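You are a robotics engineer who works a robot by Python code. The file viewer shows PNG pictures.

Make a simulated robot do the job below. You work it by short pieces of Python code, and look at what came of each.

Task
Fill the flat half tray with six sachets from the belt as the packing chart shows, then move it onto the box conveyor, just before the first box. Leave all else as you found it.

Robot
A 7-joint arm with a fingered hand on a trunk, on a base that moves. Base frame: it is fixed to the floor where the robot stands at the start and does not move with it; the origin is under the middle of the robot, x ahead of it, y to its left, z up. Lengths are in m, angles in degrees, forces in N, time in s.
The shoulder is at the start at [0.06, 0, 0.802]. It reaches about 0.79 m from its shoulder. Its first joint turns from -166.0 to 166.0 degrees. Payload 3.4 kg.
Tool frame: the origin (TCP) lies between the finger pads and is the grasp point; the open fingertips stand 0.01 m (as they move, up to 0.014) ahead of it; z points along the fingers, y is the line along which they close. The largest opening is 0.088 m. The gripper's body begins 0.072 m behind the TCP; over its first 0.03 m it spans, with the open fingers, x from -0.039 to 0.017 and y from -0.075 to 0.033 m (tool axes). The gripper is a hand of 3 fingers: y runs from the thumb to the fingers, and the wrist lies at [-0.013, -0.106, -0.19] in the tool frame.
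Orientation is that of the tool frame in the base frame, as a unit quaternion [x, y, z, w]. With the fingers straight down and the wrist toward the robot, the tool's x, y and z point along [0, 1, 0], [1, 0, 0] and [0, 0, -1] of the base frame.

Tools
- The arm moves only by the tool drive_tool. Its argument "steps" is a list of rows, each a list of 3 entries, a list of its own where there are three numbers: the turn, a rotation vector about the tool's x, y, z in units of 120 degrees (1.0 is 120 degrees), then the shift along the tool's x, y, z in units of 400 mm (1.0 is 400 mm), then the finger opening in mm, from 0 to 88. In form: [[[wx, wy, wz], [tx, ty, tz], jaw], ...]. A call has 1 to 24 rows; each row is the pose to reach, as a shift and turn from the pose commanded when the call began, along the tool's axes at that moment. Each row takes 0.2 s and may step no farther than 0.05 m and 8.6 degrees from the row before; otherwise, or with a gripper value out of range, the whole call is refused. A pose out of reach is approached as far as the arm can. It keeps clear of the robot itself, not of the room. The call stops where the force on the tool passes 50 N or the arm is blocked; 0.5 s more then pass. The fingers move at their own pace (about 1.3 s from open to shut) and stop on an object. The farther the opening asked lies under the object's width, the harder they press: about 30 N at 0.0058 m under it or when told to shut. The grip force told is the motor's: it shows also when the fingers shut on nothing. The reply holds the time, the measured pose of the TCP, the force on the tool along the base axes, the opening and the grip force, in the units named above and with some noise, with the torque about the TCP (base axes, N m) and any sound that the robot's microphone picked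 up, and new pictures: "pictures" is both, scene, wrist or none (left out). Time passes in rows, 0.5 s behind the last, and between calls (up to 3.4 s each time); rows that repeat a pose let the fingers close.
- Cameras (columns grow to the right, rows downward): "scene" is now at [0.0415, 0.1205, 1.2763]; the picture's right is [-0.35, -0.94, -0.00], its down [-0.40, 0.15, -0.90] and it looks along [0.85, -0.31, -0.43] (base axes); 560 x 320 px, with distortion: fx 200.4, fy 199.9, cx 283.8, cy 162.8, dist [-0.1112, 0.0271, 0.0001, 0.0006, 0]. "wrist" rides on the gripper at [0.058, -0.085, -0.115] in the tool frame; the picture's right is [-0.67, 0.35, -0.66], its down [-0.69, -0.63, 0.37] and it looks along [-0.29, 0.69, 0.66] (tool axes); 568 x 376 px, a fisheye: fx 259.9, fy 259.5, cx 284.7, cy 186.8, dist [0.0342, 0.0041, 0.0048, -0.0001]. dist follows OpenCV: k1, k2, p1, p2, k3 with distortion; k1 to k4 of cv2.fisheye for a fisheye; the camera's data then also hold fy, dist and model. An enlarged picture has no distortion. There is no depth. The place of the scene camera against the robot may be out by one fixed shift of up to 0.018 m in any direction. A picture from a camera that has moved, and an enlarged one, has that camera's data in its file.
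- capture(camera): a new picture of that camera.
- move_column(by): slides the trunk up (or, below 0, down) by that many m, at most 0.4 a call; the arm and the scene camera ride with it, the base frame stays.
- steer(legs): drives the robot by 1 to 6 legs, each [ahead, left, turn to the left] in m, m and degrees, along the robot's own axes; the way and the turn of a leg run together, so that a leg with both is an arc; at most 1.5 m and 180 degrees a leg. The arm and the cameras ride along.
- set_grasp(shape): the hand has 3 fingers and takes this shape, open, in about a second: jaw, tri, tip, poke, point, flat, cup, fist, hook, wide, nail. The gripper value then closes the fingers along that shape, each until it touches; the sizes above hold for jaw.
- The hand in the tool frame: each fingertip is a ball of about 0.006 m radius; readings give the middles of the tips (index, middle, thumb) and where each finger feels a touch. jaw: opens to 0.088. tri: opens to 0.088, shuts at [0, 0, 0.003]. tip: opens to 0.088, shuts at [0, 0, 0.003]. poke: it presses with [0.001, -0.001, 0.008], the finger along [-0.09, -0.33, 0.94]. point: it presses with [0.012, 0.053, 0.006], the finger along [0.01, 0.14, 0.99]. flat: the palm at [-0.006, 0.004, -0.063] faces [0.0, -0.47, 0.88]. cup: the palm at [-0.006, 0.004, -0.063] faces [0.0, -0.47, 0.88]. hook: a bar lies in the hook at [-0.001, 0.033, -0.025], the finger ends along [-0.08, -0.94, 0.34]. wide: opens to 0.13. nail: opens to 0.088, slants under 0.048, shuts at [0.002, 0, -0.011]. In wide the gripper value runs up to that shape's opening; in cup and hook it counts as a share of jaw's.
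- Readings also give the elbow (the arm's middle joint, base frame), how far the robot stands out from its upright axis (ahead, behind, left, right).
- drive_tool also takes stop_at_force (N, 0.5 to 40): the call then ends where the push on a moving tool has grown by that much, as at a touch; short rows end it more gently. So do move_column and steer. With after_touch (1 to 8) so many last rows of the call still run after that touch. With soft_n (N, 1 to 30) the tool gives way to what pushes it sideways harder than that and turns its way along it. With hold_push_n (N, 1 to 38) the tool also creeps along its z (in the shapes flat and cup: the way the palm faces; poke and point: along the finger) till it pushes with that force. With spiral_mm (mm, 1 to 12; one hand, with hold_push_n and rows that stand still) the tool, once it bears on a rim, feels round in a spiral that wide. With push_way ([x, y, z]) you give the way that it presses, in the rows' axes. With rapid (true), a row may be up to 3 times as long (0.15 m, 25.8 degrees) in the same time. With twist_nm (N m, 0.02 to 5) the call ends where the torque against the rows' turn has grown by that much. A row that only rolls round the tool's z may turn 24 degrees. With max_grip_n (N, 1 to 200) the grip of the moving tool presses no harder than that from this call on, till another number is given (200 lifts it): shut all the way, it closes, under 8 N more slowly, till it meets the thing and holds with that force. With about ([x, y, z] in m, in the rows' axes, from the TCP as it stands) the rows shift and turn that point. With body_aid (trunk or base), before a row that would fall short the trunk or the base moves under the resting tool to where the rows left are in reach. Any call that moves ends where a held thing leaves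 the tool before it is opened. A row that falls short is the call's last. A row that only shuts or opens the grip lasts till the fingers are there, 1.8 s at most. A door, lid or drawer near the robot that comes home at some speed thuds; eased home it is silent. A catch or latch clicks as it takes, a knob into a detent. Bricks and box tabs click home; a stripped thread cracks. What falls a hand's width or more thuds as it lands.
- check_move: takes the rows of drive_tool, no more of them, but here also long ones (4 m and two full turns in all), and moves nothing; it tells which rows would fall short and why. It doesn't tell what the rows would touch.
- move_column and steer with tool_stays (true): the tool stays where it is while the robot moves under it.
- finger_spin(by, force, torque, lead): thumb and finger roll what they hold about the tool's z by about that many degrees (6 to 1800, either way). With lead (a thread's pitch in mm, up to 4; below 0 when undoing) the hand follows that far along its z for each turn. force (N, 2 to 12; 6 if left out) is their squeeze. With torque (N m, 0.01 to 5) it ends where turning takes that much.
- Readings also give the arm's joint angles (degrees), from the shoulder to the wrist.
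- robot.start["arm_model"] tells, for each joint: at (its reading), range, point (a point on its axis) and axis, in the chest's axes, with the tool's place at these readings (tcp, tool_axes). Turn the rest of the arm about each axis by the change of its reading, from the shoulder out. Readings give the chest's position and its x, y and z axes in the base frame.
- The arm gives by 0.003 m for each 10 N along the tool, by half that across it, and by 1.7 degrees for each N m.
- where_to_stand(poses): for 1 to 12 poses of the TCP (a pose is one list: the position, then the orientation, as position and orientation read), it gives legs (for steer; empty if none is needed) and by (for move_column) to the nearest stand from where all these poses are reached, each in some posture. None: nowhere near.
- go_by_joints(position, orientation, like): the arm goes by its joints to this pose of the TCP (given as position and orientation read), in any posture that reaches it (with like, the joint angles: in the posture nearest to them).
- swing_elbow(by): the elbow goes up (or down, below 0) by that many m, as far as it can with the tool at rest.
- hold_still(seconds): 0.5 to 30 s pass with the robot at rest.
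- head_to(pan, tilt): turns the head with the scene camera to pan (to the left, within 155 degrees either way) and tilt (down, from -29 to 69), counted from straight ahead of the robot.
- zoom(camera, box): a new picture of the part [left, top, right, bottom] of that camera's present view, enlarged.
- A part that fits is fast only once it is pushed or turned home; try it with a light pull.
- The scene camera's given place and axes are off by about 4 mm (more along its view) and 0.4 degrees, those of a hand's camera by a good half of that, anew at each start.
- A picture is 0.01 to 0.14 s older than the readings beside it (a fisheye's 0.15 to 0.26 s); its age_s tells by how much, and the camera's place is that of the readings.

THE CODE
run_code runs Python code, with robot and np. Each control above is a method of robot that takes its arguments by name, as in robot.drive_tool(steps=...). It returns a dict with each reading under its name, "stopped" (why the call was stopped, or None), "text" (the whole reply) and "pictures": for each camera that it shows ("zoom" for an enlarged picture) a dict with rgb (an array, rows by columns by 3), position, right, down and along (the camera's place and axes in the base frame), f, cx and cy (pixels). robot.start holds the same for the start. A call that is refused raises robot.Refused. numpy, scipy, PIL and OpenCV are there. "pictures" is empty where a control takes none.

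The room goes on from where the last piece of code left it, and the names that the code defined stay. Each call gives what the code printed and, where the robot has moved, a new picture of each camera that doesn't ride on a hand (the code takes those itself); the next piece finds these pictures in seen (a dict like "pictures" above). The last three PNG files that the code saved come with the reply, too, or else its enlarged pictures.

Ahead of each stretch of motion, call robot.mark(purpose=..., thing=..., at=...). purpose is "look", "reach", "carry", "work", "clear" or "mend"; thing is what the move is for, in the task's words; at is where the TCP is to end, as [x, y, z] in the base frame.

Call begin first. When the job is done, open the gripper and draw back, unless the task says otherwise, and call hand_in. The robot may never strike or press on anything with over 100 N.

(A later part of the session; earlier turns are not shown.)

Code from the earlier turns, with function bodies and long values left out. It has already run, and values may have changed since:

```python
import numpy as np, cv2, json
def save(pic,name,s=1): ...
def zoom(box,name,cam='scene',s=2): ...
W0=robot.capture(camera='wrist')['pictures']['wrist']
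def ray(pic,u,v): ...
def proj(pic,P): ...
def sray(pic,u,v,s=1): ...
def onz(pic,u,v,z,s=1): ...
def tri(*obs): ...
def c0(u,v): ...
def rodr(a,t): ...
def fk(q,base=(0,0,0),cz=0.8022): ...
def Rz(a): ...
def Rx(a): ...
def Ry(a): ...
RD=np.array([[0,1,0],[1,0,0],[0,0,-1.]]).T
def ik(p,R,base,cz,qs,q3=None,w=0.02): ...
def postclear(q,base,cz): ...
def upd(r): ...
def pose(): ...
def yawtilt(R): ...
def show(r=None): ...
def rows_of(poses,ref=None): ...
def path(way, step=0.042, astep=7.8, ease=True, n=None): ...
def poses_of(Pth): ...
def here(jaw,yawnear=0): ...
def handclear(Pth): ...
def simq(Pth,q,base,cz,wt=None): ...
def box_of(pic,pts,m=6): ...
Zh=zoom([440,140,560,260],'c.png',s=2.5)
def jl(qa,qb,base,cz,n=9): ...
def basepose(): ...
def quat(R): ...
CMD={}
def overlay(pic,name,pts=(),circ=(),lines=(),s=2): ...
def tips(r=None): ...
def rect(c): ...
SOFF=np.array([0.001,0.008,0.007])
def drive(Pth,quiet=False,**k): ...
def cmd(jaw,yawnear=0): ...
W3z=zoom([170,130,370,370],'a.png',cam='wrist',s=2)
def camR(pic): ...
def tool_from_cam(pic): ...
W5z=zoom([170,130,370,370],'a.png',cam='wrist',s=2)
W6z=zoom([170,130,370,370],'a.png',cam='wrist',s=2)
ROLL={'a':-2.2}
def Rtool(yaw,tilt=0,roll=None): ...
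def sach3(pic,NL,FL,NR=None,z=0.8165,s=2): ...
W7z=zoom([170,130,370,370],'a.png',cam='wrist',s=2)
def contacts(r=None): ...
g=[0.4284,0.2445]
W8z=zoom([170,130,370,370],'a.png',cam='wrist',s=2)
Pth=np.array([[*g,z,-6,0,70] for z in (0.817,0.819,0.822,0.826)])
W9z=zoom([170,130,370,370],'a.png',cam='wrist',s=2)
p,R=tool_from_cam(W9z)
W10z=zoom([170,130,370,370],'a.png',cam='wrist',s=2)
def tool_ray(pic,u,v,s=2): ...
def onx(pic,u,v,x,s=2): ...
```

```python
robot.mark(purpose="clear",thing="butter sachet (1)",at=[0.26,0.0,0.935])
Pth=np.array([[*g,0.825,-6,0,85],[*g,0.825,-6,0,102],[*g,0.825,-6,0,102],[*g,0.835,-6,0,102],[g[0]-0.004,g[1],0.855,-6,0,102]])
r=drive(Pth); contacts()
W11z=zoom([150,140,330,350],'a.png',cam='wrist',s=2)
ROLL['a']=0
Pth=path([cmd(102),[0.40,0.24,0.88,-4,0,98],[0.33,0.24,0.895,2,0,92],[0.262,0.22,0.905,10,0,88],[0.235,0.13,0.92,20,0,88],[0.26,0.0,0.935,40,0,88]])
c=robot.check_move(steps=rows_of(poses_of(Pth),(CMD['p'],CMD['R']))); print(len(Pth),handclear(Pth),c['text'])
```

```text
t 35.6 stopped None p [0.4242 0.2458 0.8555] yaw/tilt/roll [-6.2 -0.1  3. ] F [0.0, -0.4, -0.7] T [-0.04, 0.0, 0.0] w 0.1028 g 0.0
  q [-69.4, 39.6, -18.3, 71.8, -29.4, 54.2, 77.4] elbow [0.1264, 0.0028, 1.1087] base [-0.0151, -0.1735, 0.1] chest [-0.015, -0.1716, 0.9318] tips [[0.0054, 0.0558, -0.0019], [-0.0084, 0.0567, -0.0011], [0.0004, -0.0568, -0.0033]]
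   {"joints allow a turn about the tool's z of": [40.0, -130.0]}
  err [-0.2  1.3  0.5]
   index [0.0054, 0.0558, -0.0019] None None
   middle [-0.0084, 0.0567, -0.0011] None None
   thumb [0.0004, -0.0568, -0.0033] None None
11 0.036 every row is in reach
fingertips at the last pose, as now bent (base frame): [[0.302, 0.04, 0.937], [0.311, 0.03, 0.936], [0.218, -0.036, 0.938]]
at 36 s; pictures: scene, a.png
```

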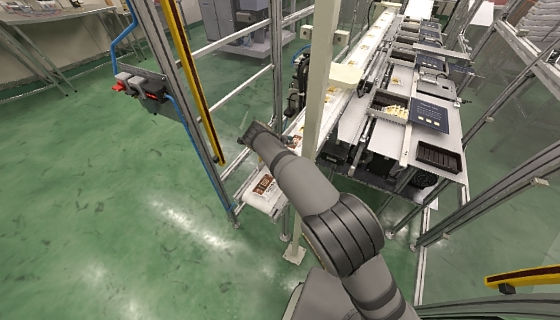

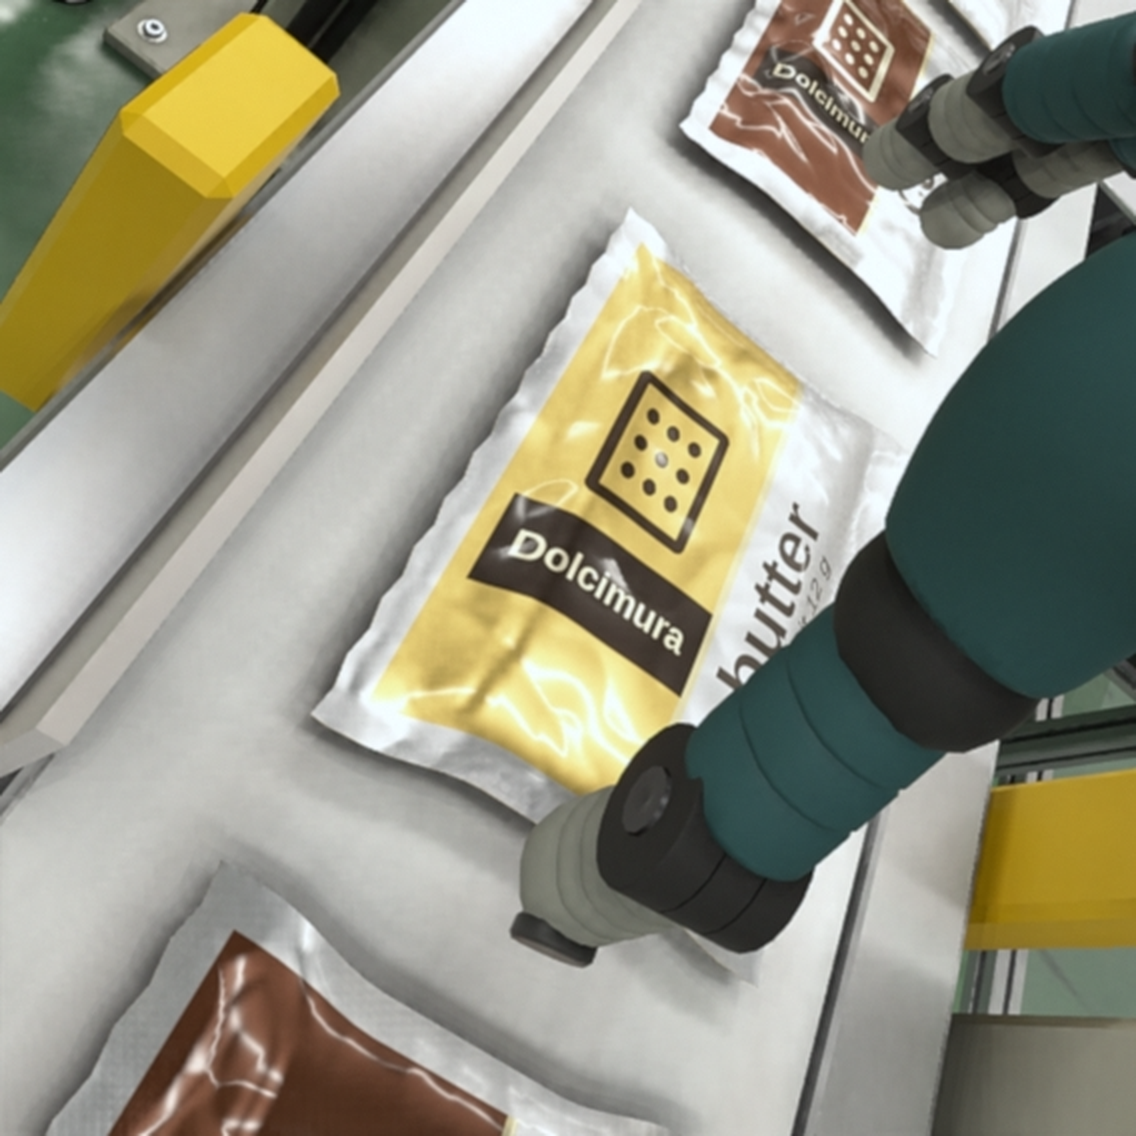

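```python
robot.mark(purpose="reach",thing="butter sachet (1)",at=[0.645,0.22,0.82])
r=drive(Pth); print(r['stands out'])
r=upd(robot.steer(legs=[[0.44,-0.08,0]])); show(); print(r['stands out'])
CMD['p'],CMD['R']=pose()
S8=r['pictures']['scene']; save(S8,'a.png',2.5)
W12=robot.capture(camera='wrist')['pictures']['wrist']; save(W12,'b.png',2)
```

```text
t 39.0 stopped None p [0.2617 0.0008 0.9349] yaw/tilt/roll [40.   0.2 -0.1] F [-0.3, 0.0, -0.8] T [-0.03, -0.02, 0.03] w 0.088 g 0.2
  q [-83.1, -50.0, -31.1, 141.1, -41.4, 51.8, 31.0] elbow [0.0417, -0.3516, 1.1228] base [-0.0151, -0.1735, 0.1] chest [-0.016, -0.1708, 0.9322] tips [[0.0051, 0.0485, 0.0021], [-0.0086, 0.0496, 0.0028], [0.0004, -0.0495, 0.0006]]
   {"joints allow a turn about the tool's z of": [170.0, -200.0]}
  err [ 1.7  0.8 -0.1]
[0.336, 0.248, 0.265, 0.262]
t 41.8 stopped None p [ 0.7027 -0.0749  0.9339] yaw/tilt/roll [40.6  0.   0. ] F [-0.8, 0.4, -1.2] T [0.0, 0.03, 0.02] w 0.088 g 0.0
  q [-83.1, -50.0, -31.1, 141.1, -41.4, 51.8, 31.1] elbow [0.4851, -0.4288, 1.1203] base [0.4292, -0.2507, 0.5] chest [0.4266, -0.2474, 0.9303] tips [[0.0051, 0.0485, 0.0021], [-0.0086, 0.0496, 0.0028], [0.0004, -0.0495, 0.0006]]
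[0.336, 0.265, 0.265, 0.254]
at 42 s; pictures: scene, a.png, b.png
```

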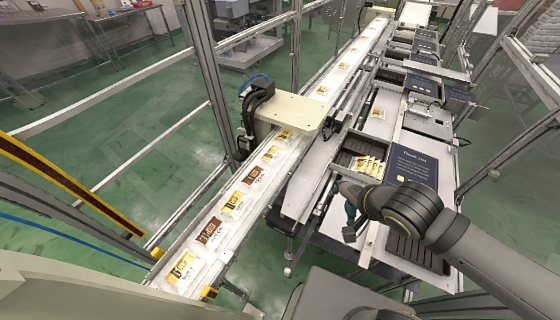

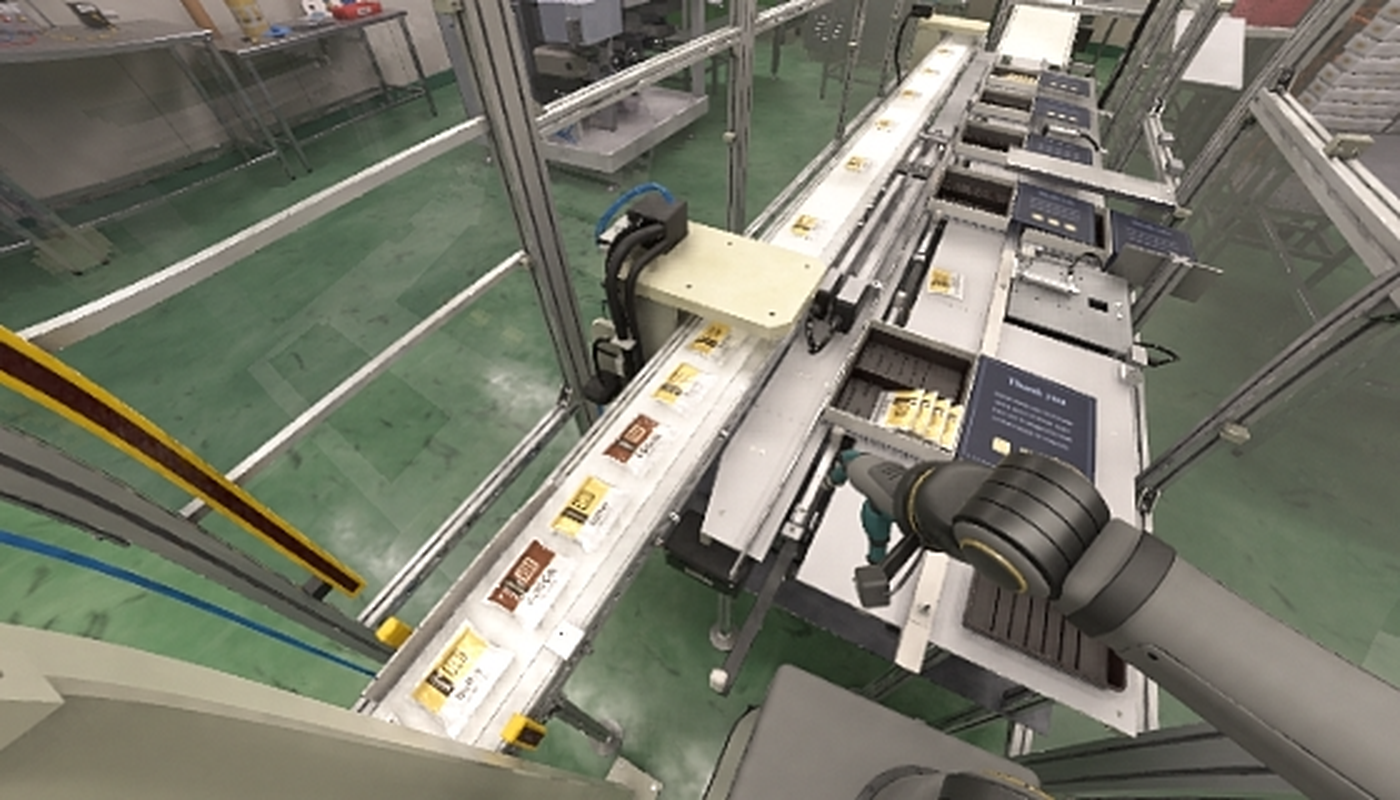

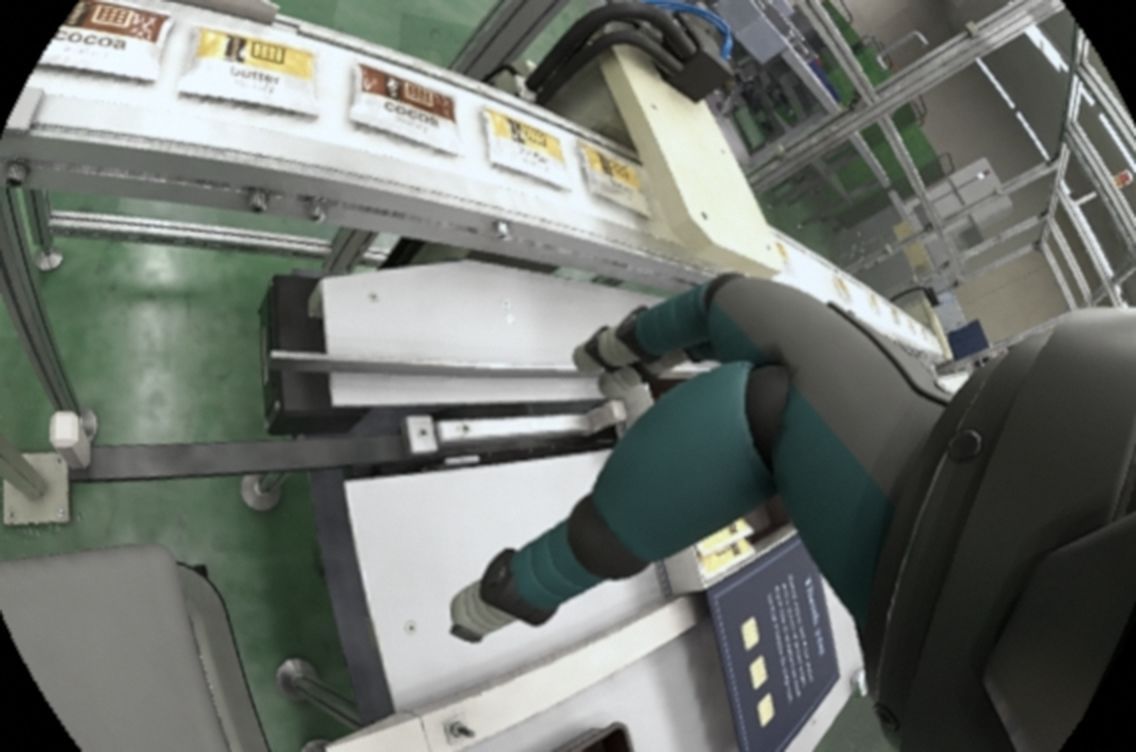

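```python
print(S8['position'])
Z8a=zoom(box_of(S8,[[0.48,0.17,0.81],[0.71,0.26,0.81],[0.48,0.27,0.81],[0.71,0.17,0.81]],4),'a.png',s=2.5)
Z8b=zoom(box_of(S8,[[0.70,0.16,0.81],[0.94,0.25,0.81],[0.70,0.26,0.81],[0.94,0.15,0.81]],4),'b.png',s=2.5)
W12a=zoom([85,5,295,100],'c.png',cam='wrist',s=2)
W12b=robot.zoom(camera='wrist',box=[130,160,350,376])['pictures']['zoom']
```

```text
[ 0.4455 -0.052   1.3624]
at 42 s; pictures: a.png, b.png, c.png
```

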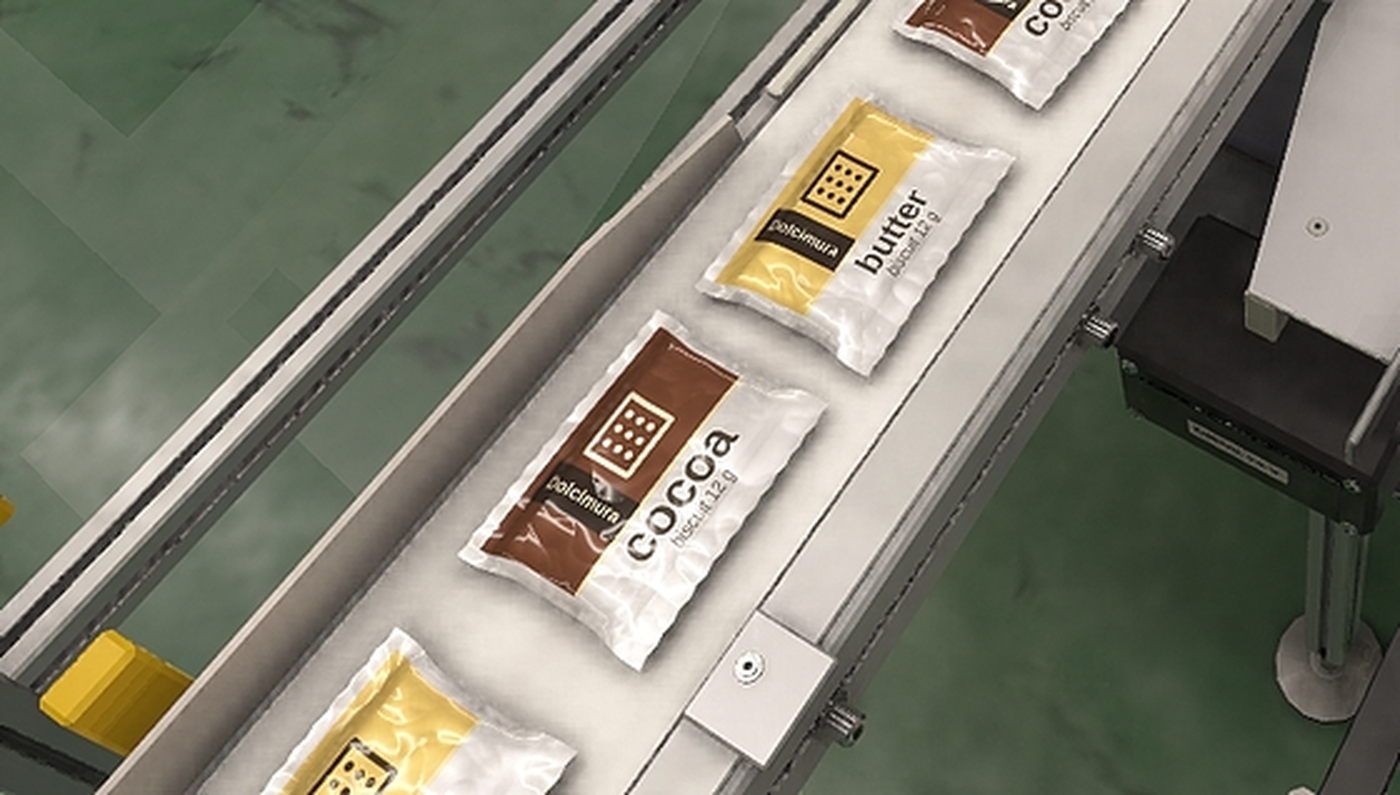

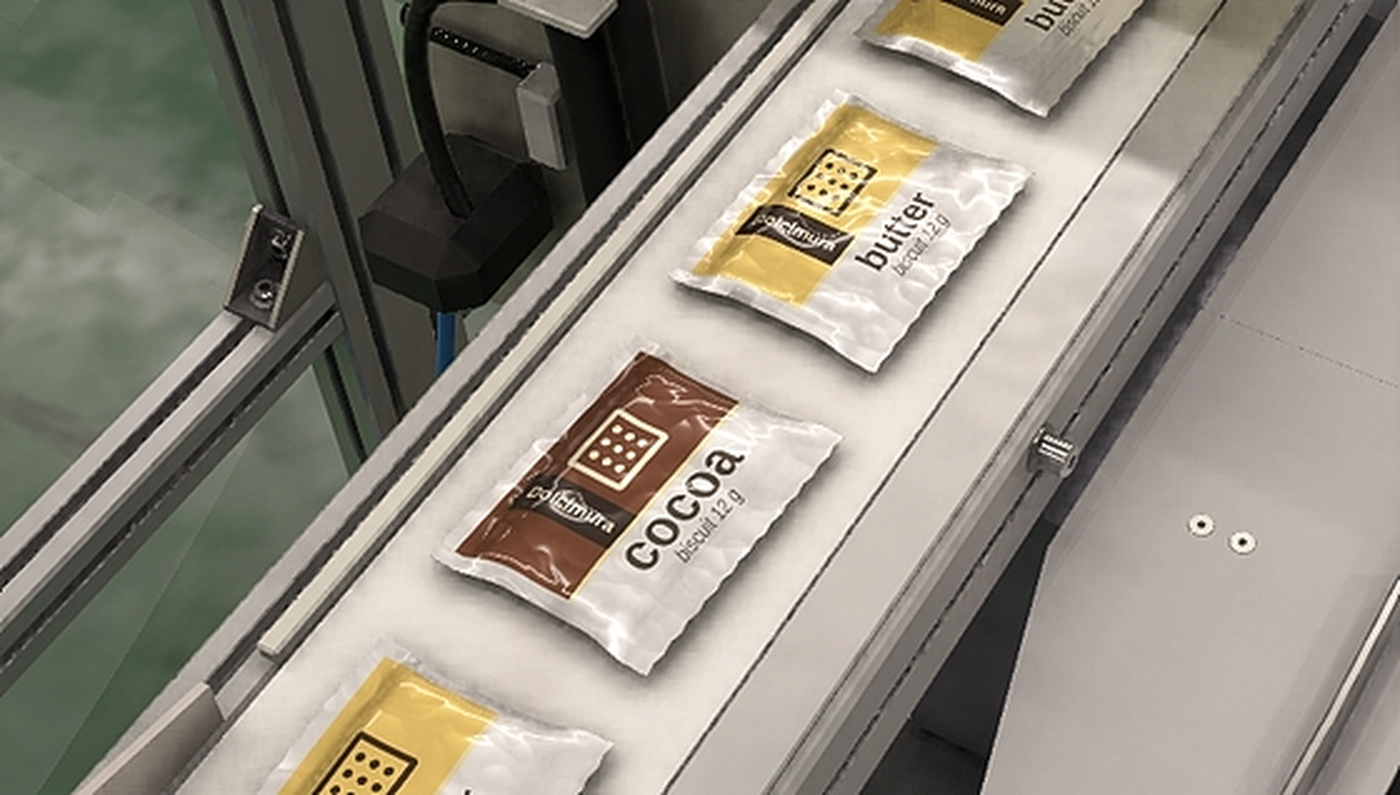

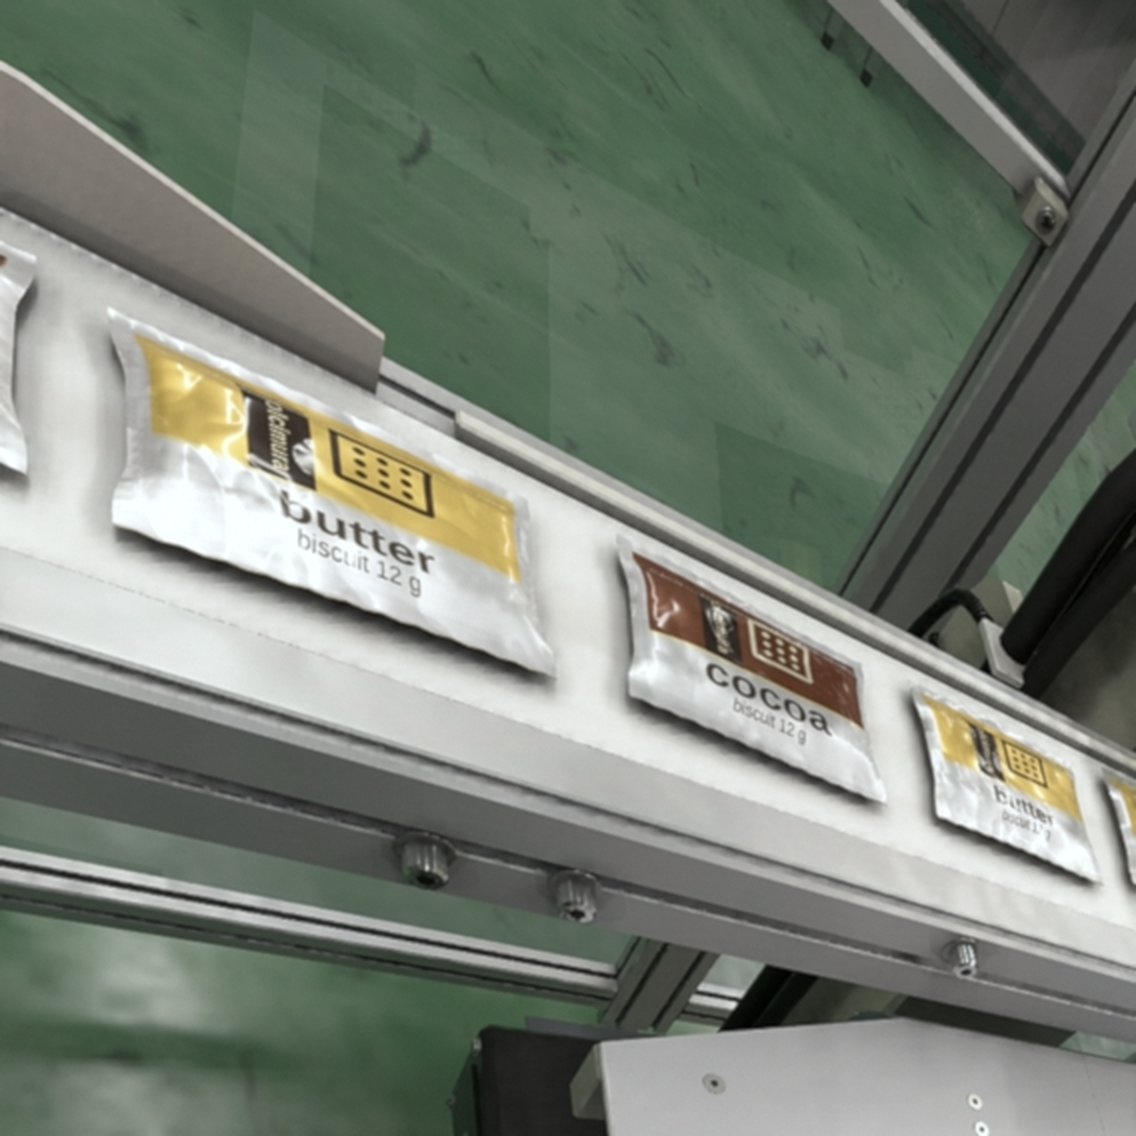

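```python
ZE=0.8163
def sonz(pic,u,v,z,s=2.5): return onz(pic,u,v,z-SOFF[2],s)+SOFF
print('W 4',rect([onz(W12a,u,v,ZE,2) for u,v in [(107,308),(112,524),(556,677),(524,499)]]))
print('W 5',rect([onz(W12a,u,v,ZE,2) for u,v in [(616,535),(628,694),(886,802),(866,661)]]))
print('W 6',rect([onz(W12a,u,v,ZE,2) for u,v in [(912,686),(934,815),(1103,884),(1073,763)]]))
print('S 3',rect([sonz(Z8a,u,v,ZE) for u,v in [(458,556),(641,671),(830,404),(660,309)]]))
print('S 4',rect([sonz(Z8a,u,v,ZE) for u,v in [(695,286),(866,377),(1018,158),(857,84)]]))
print('S 5',rect([sonz(Z8b,u,v,ZE) for u,v in [(430,556),(645,675),(845,435),(638,333)]]))
print('S 6',rect([sonz(Z8b,u,v,ZE) for u,v in [(668,277),(873,374),(1036,173),(838,88)]]))
print('guide',[sonz(Z8a,u,v,0.812).round(3) for u,v in [(200,780),(745,143)]],'block',[sonz(Z8a,u,v,0.819).round(3) for u,v in [(683,712),(758,610)]])
try:
    import mujoco; print('mj')
except Exception as e: print(e)
```

```text
W 4 (array([0.649 , 0.2173, 0.8163]), np.float64(0.0925), np.float64(0.0718), np.float64(-0.1), np.float64(-0.7))
W 5 (array([0.767 , 0.2164, 0.8163]), np.float64(0.0946), np.float64(0.0729), np.float64(-4.8), np.float64(-7.1))
W 6 (array([0.8835, 0.2092, 0.8163]), np.float64(0.0944), np.float64(0.0718), np.float64(-3.4), np.float64(-7.2))
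S 3 (array([0.5452, 0.2265, 0.8163]), np.float64(0.0936), np.float64(0.0729), np.float64(-2.2), np.float64(-2.0))
S 4 (array([0.6512, 0.2178, 0.8163]), np.float64(0.0936), np.float64(0.0719), np.float64(-1.8), np.float64(-1.3))
S 5 (array([0.7687, 0.2151, 0.8163]), np.float64(0.0935), np.float64(0.0726), np.float64(-6.5), np.float64(-5.7))
S 6 (array([0.8847, 0.2085, 0.8163]), np.float64(0.0936), np.float64(0.073), np.float64(-5.4), np.float64(-5.2))
guide [array([0.418, 0.29 , 0.812]), array([0.661, 0.277, 0.812])] block [array([0.493, 0.172, 0.819]), array([0.526, 0.169, 0.819])]
mj
at 42 s; pictures: none, as the robot has not moved
```

```python
Zh1=zoom([322,172,382,248],'a.png',s=2.5)
Wh1=zoom([215,125,400,335],'b.png',cam='wrist',s=2)
save(Zh,'c.png',2.5)
print([((proj(Zh1,t-SOFF)+.5)*2.5).round(0) for t in tips()],[((proj(Wh1,t)+.5)*2).round(0) for t in tips()])
```

```text
[array([476., 226.]), array([523., 212.]), array([676., 586.])] [array([477., 287.]), array([533., 344.]), array([194., 929.])]
at 42 s; pictures: a.png, b.png, c.png
```

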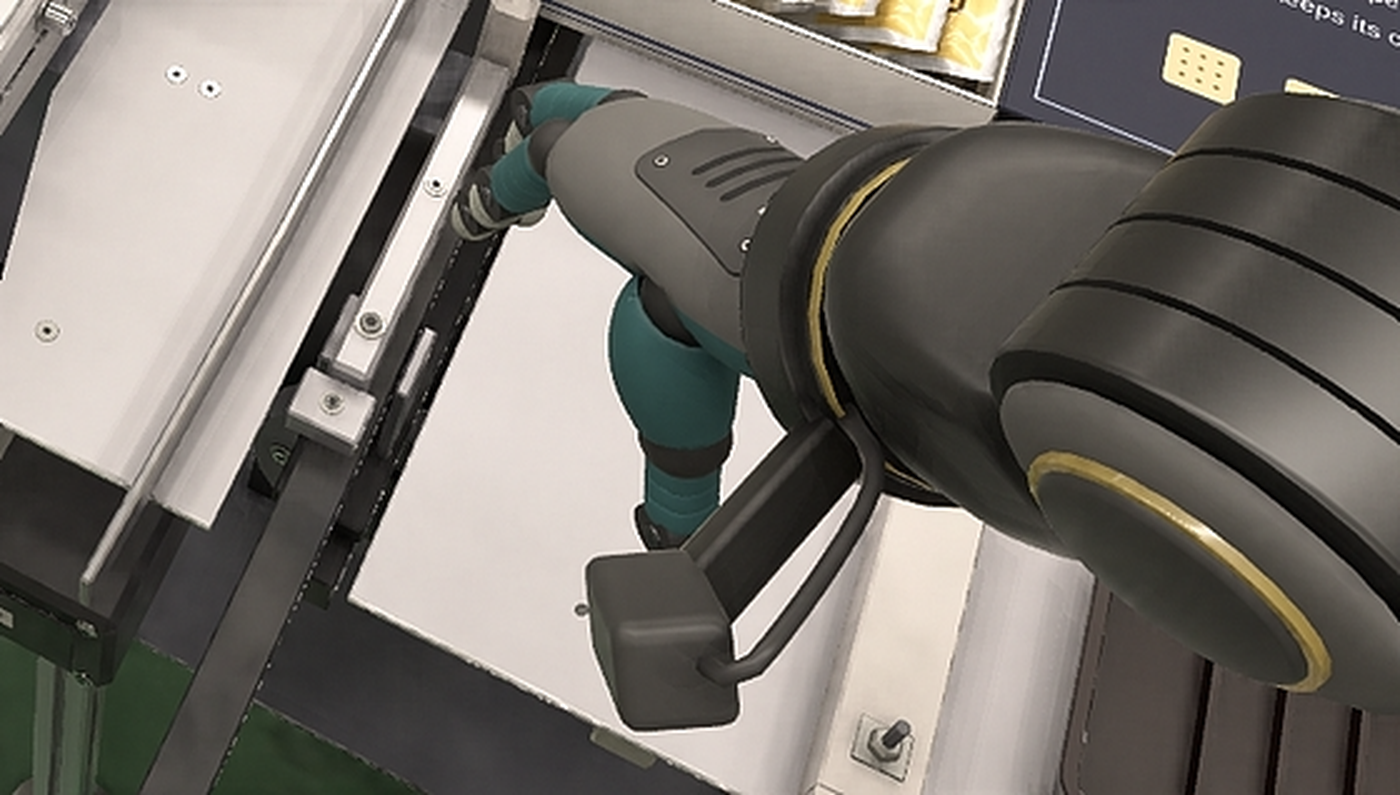

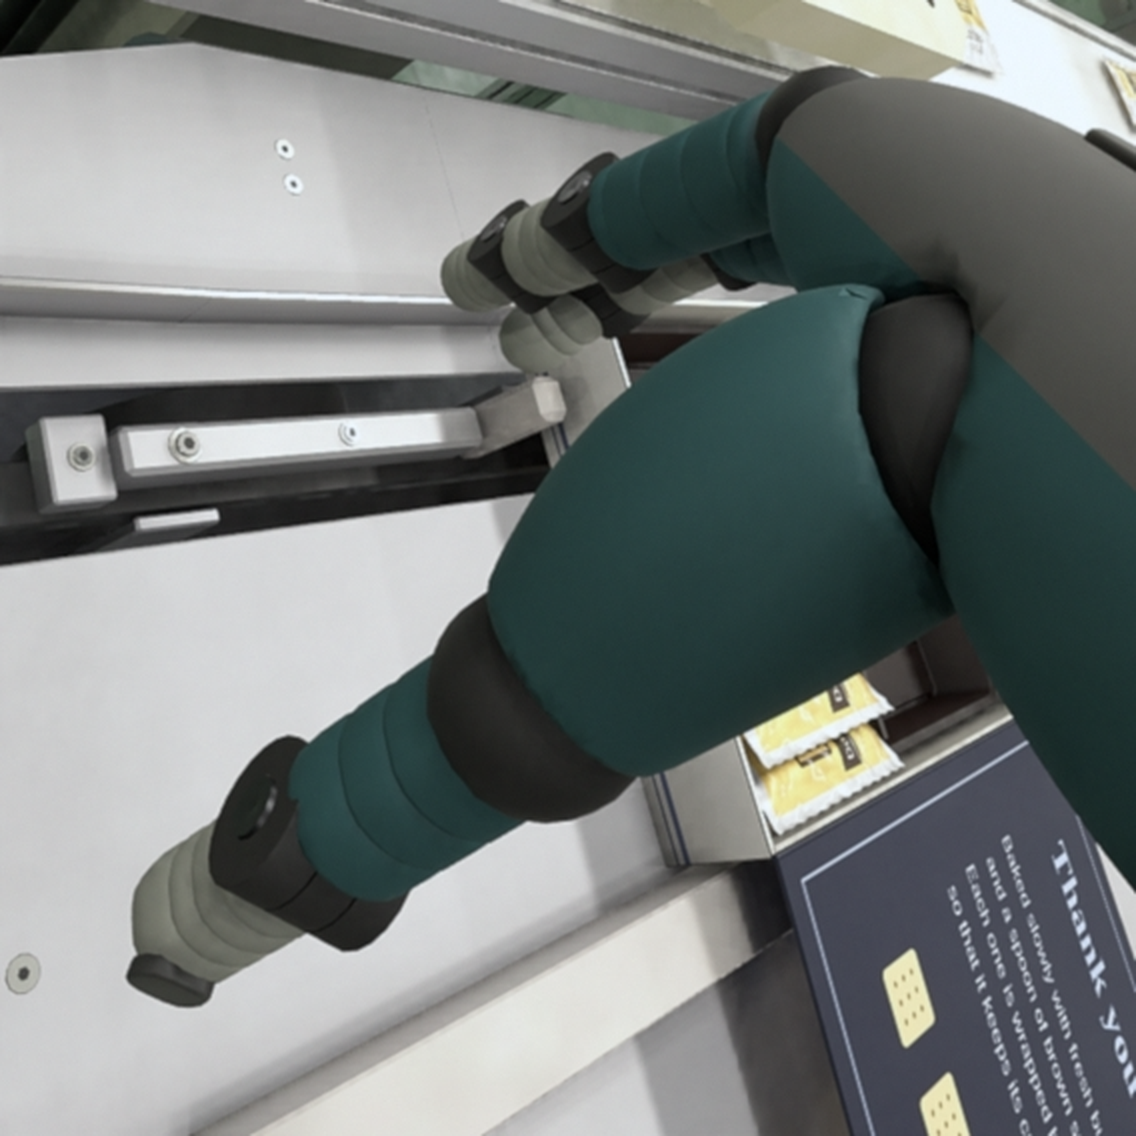

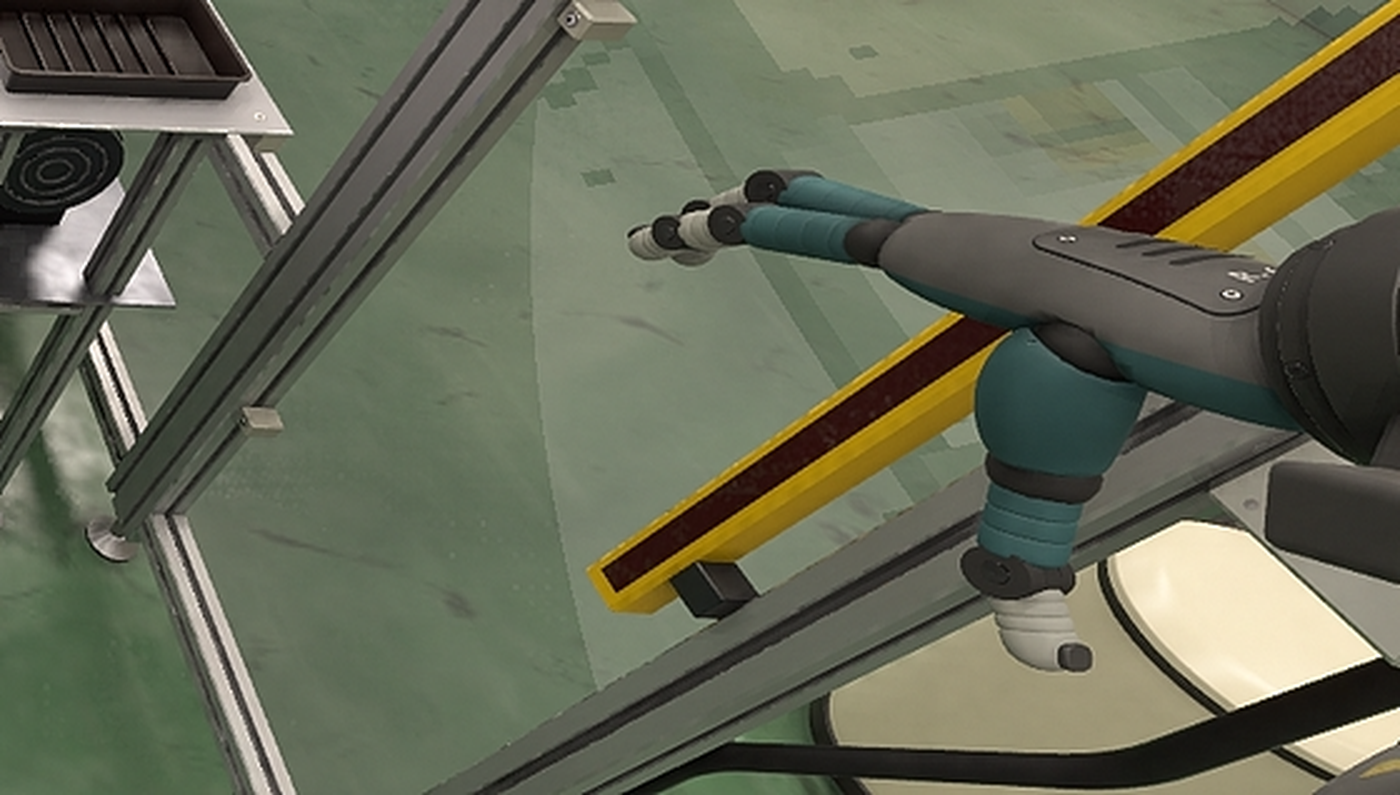

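```python
pT=np.array([0.2323,-0.2497,1.0499]); RT=RD
def sidept(u,v,x):
    o,d=sray(Zh,u,v,2.5); o=RT.T@(o+SOFF-pT); d=RT.T@d; return (o+d*(x-o[0])/d[0]).round(4)
for nm,uv,x in [('i tip',(645,243),0.005),('i DIP',(668,231),0.011),('i PIP',(727,224),0.013),('i MCP',(868,240),0.008),('m tip',(692,250),-0.009),('m PIP',(765,187),-0.002),('t tip',(1045,645),0),('t IP',(1000,572),0.008),('t MCP',(1043,470),0),('t CMC',(1065,365),0)]:
    print(nm,sidept(*uv,x))
p,R=tool_from_cam(Wh1)
for nm,a,b in [('DIP',(457,213),(493,232)),('PIP',(468,192),(572,188))]:
    o1,d1=sray(Zh1,*a,2.5); o2,d2=sray(Wh1,*b,2); o1=o1+SOFF
    A=np.zeros((3,3));bb=np.zeros(3)
    for o,d in ((o1,d1),(o2,d2)): M=np.eye(3)-np.outer(d,d); A+=M; bb+=M@o
    print(nm,R.T@(np.linalg.solve(A,bb)-p))
for x in (0.009,0.011,0.013): print(x,onx(Wh1,493,232,x),onx(Wh1,572,188,x+0.002))
```

```text
i tip [ 0.005   0.0757 -0.0103]
i DIP [ 0.011   0.0694 -0.0239]
i PIP [ 0.013   0.057  -0.0414]
i MCP [ 0.008   0.0306 -0.064 ]
m tip [-0.009   0.0722 -0.0105]
m PIP [-0.002   0.0672 -0.0481]
t tip [ 0.     -0.0675 -0.0129]
t IP [ 0.008  -0.0524 -0.0237]
t MCP [ 0.     -0.0344 -0.0456]
t CMC [-0.     -0.0172 -0.0691]
DIP [ 0.0098  0.0488 -0.0067]
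PIP [ 0.0119  0.0438 -0.0255]
0.009 [ 0.009   0.0499 -0.006 ] [ 0.011   0.0432 -0.0262]
0.011 [ 0.011   0.0443 -0.0104] [ 0.013   0.0377 -0.0299]
0.013 [ 0.013   0.0388 -0.0149] [ 0.015   0.0322 -0.0337]
at 42 s; pictures: none, as the robot has not moved
```

```python
import time
import mujoco
def toy(mu_f=0.5,mu_b=0.8,taper=0.013,coupled=True,F=3.0):
    v=[]
    for sx in(-1,1):
        for sy in(-1,1):
            v.append((sx*0.045,sy*0.0365,0.0004));v.append((sx*0.045,sy*0.0365,-0.0004))
            for sz in(-1,1): v.append((sx*(0.045-taper),sy*(0.0365-taper),sz*0.006))
    vs=' '.join('%g %g %g'%p for p in v)
    def rod(x,L,rs):
        return ''.join(f'<geom class="f" type="capsule" fromto="{x} 0 {-a} {x} 0 {-b}" size="{r}"/>' for a,b,r in rs)
    fr=[(0,0.035,0.0075),(0.035,0.056,0.0065),(0.056,0.069,0.0055)]
    tr=[(0,0.016,0.014),(0.016,0.03,0.0095),(0.03,0.057,0.0075),(0.057,0.074,0.006)]
    xml=f'''<mujoco><option timestep="0.001" cone="elliptic" impratio="10" integrator="implicitfast" noslip_iterations="2"/>
    <default><geom solref="0.004 1" solimp="0.95 0.99 0.001"/><default class="f"><geom contype="0" conaffinity="2" priority="2" friction="{mu_f} 0.002 0.0001" condim="4" mass="0.005"/></default></default>
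    <asset><mesh name="s" vertex="{vs}"/></asset><worldbody>
    <geom type="plane" size="1 1 .1" priority="1" friction="{mu_b}" contype="1" conaffinity="2"/>
    <body name="s" pos="0 0.0365 0.006"><freejoint/><geom type="mesh" mesh="s" mass="0.013" contype="2" conaffinity="1"/></body>
    <body name="h" gravcomp="1"><joint name="y" type="slide" axis="0 1 0"/><joint name="z" type="slide" axis="0 0 1"/><joint name="r" axis="1 0 0"/>
      <inertial pos="0 0 0" mass="1" diaginertia=".01 .01 .01"/><geom class="f" type="box" pos="0 0.004 0.075" size="0.025 0.03 0.011"/>
      <body pos="0 0.027 0.064" gravcomp="1"><joint name="f" axis="1 0 0" armature="0.0005"/>{rod(0.005,0.069,fr)}{rod(-0.009,0.069,fr)}</body>
      <body pos="0 -0.021 0.069" gravcomp="1"><joint name="t" axis="-1 0 0" armature="0.0005"/>{rod(0,0.074,tr)}</body>
    </body></worldbody><actuator><position joint="y" kp="6000" kv="150"/><position joint="z" kp="3300" kv="120"/><position joint="r" kp="34" kv="1"/>
    <position joint="f" kp="6" kv="0.1"/><position joint="t" kp="6" kv="0.1"/></actuator></mujoco>'''
    return mujoco.MjModel.from_xml_string(xml)
def ang(hf,ht): return np.arcsin((hf+0.006-0.027)/0.069),np.arcsin((ht+0.006-0.021)/0.074)
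def runtoy(m,plan,F=3.0,coupled=True,vclose=0.02,log=False):
    # plan: list of (duration,y,z,roll,opening); roll>0 lowers the fingers
    d=mujoco.MjData(m); P=np.array(plan,float); T=np.cumsum(P[:,0]); hf=ht=P[0,4]/2
    d.qpos[7:10]=[P[0,1],P[0,2],-np.radians(P[0,3])]; d.qpos[10:12]=ang(hf,ht); out=[]
    for i in range(int(T[-1]/0.001)):
        t=i*0.001; y,z,ro,w=[np.interp(t,T,P[:,k]) for k in (1,2,3,4)]
        ff=-d.actuator_force[3]/0.069; ft=-d.actuator_force[4]/0.074
        def stp(h,f): return h+np.clip(max((w/2-h)*30,(f-F)*0.01),-vclose/2 if w<0.001 else -0.04,0.04)*0.001
        if coupled: hf=ht=stp(hf,(ff+ft)/2)
        else: hf=stp(hf,ff); ht=stp(ht,ft)
        d.ctrl[:]=[y,z,-np.radians(ro),*ang(hf,ht)]; mujoco.mj_step(m,d)
        if i%250==0 or i==int(T[-1]/0.001)-1:
            Rm=d.xmat[1].reshape(3,3); th=np.degrees(np.arctan2(Rm[2,1],Rm[1,1])); top=d.xpos[1]+Rm[:,1]*0.0365; foot=d.xpos[1]-Rm[:,1]*0.0365
            out.append([t,th,foot[1]*1e3,foot[2]*1e3,(top[2]-d.qpos[8])*1e3,(hf+ht)*1e3,ff,ft,d.qpos[8]*1e3,np.degrees(np.arctan2(Rm[1,0],Rm[0,0]))])
    return np.array(out)
def plan1(land=0.002,w0=0.072,hT=0.011,roll=0,hend=0.05,tl=2.0,wait=1.0,dy=-0.012):
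    y=land+w0/2+0.006; z=hT+0.003
    return [(0,y,0.035,roll,w0),(1.2,y,z,roll,w0),(0.3,y,z,roll,w0),(0.001,y,z,roll,0),(wait,y,z,roll,0),(tl,y+dy,hend,roll,0),(1.5,y+dy,hend,roll,0),(0.8,y+dy,0.11,roll,0),(0.4,y+dy,0.11,roll,0)]
t0=time.time(); o=runtoy(toy(),plan1()); print(time.time()-t0); print(o.round(1))
```

```text
0.8483994007110596
[[   0.     0.     0.     6.   -29.    72.    -0.    -0.    35.     0. ]
 [   0.2    0.    -0.     6.   -25.2   72.     0.     0.    31.2   -0. ]
 [   0.5   -0.     0.     6.   -20.9   72.    -0.    -0.    26.9   -0. ]
 [   0.8    0.    -0.     6.   -16.5   72.    -0.    -0.    22.5   -0. ]
 [   1.    -0.     0.     6.   -12.1   72.    -0.    -0.    18.1   -0. ]
 [   1.2    7.    -0.6    4.3   -1.1   72.    -0.     0.9   14.3    0. ]
 [   1.5    7.3   -0.7    4.3   -0.7   72.    -0.     0.9   14.3    0. ]
 [   1.8   11.5    1.2    3.3    3.4   67.     0.     1.4   14.4    0. ]
 [   2.    16.5    3.2    2.     8.5   62.     1.1    2.2   14.3    0. ]
 [   2.2   16.9    3.1    1.9    8.4   59.3    2.3    3.3   14.7    0. ]
 [   2.5   16.9    3.2    1.9    8.4   59.     2.5    3.4   14.7    0. ]
 [   2.8   20.7    2.2    1.     8.4   55.9    2.2    1.5   18.3    0. ]
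 [   3.    24.9   -0.7    0.3    8.7   50.9    0.3    0.1   22.5    0.1]
 [   3.2   23.4   -4.1    0.4    2.5   45.9    0.1   -0.    26.8    0. ]
 [   3.5   23.4   -7.8    0.4   -2.    40.9    0.1   -0.    31.3    0. ]
 [   3.8   25.4  -10.8    0.3   -4.2   35.9    0.1   -0.    35.8    0. ]
 [   4.    -0.   -12.     6.   -34.4   30.9    0.     0.    40.3    0.2]
 [   4.2   -0.   -12.     6.   -38.8   25.9    0.     0.    44.8    0.2]
 [   4.5   -0.   -12.     6.   -43.3   20.9    0.     0.    49.3    0.2]
 [   4.8   -0.   -12.     6.   -44.    15.9    0.     0.    50.     0.2]
 [   5.    -0.   -12.     6.   -44.    10.9    0.     0.    50.     0.2]
 [   5.2   -0.   -12.     6.   -44.     5.9    0.     0.    50.     0.2]
 [   5.5   -0.   -12.     6.   -44.     0.9    0.     0.    50.     0.2]
 [   5.8   -0.   -12.     6.   -44.     0.    -0.    -0.    50.     0.2]
 [   6.    -0.   -12.     6.   -44.     0.    -0.    -0.    50.     0.2]
 [   6.2   -0.   -12.     6.   -60.     0.     0.     0.    66.     0.2]
 [   6.5   -0.   -12.     6.   -78.8    0.    -0.    -0.    84.8    0.2]
 [   6.8   -0.   -12.     6.   -97.5    0.    -0.    -0.   103.5    0.2]
 [   7.    -0.   -12.     6.  -104.     0.    -0.    -0.   110.     0.2]
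 [   7.2    0.   -12.     6.  -104.     0.     0.     0.   110.     0.2]]
at 42 s; pictures: none, as the robot has not moved
```

```python
import itertools
MS={k:toy(*k) for k in [(0.4,0.5),(0.5,1.0),(1.0,0.5),(1.0,1.0)]}
def summ(o):
    i=np.searchsorted(o[:,0],1.49); e=o[-1]
    return '%2.0f>%s'%(o[i,1],('%3.0f/%2.0f'%(e[1],e[4]) if e[3]>20 else '  -   '))
for land,hT,w0 in itertools.product((-0.002,0.001,0.004),(0.0055,0.008),(0.072,0.082)):
    print(land,hT,w0,[summ(runtoy(m,plan1(land,w0,hT,tl=3.0,wait=1.5,hend=0.04),coupled=c)) for m in MS.values() for c in (True,False)])
```

```text
-0.002 0.0055 0.072 ['23> 88/33', '23> 89/33', '23> 87/33', '23> 87/29', '23> 85/17', '23> 86/20', '23> 84/19', '23> 90/15']
-0.002 0.0055 0.082 ['17> 87/33', '17> 89/33', '17> 85/33', '17> 87/29', '17> 83/17', '17> 83/33', '16> 85/19', '16> 89/20']
-0.002 0.008 0.072 ['13>  -   ', '13>  -   ', '13>  -   ', '13>  -   ', '13>  -   ', '13>  -   ', '12>  -   ', '12>  -   ']
-0.002 0.008 0.082 [' 5>  -   ', ' 5>  -   ', ' 5> 90/21', ' 5> 87/25', ' 5>  -   ', ' 5>  -   ', ' 5>  -   ', ' 5> 82/14']
0.001 0.0055 0.072 ['23> 87/33', '23> 89/33', '23> 89/30', '23> 87/32', '23> 83/15', '23> 80/32', '23> 85/15', '23>  -   ']
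0.001 0.0055 0.082 ['23> 87/33', '23> 89/34', '23> 92/19', '23> 87/32', '23> 83/14', '23> 80/32', '23> 84/14', '23>  -   ']
0.001 0.008 0.072 ['23> 86/32', '23> 89/33', '23> 92/18', '23> 90/16', '23>  -   ', '23>  -   ', '23> 88/12', '23>  -   ']
0.001 0.008 0.082 ['14> 91/28', '14> 89/33', '11> 90/20', '11> 90/17', '14> 87/11', '14>  -   ', '11> 79/11', '11>  -   ']
0.004 0.0055 0.072 ['23> 87/33', '23> 89/33', '23> 92/13', '23> 87/32', '23> 82/13', '23> 86/12', '23>  -   ', '23>  -   ']
0.004 0.0055 0.082 ['23> 86/33', '23> 88/33', '23>  -   ', '23>  -   ', '23> 84/13', '23>  -   ', '23>  -   ', '23>  -   ']
0.004 0.008 0.072 ['23> 92/25', '23> 89/33', '23>  -   ', '23> 87/32', '23> 83/13', '23>  -   ', '23>  -   ', '23>  -   ']
0.004 0.008 0.082 ['23> 92/25', '23> 89/33', '18>  -   ', '18>  -   ', '23>  -   ', '23>  -   ', '18>  -   ', '18>  -   ']
at 42 s; pictures: none, as the robot has not moved
```

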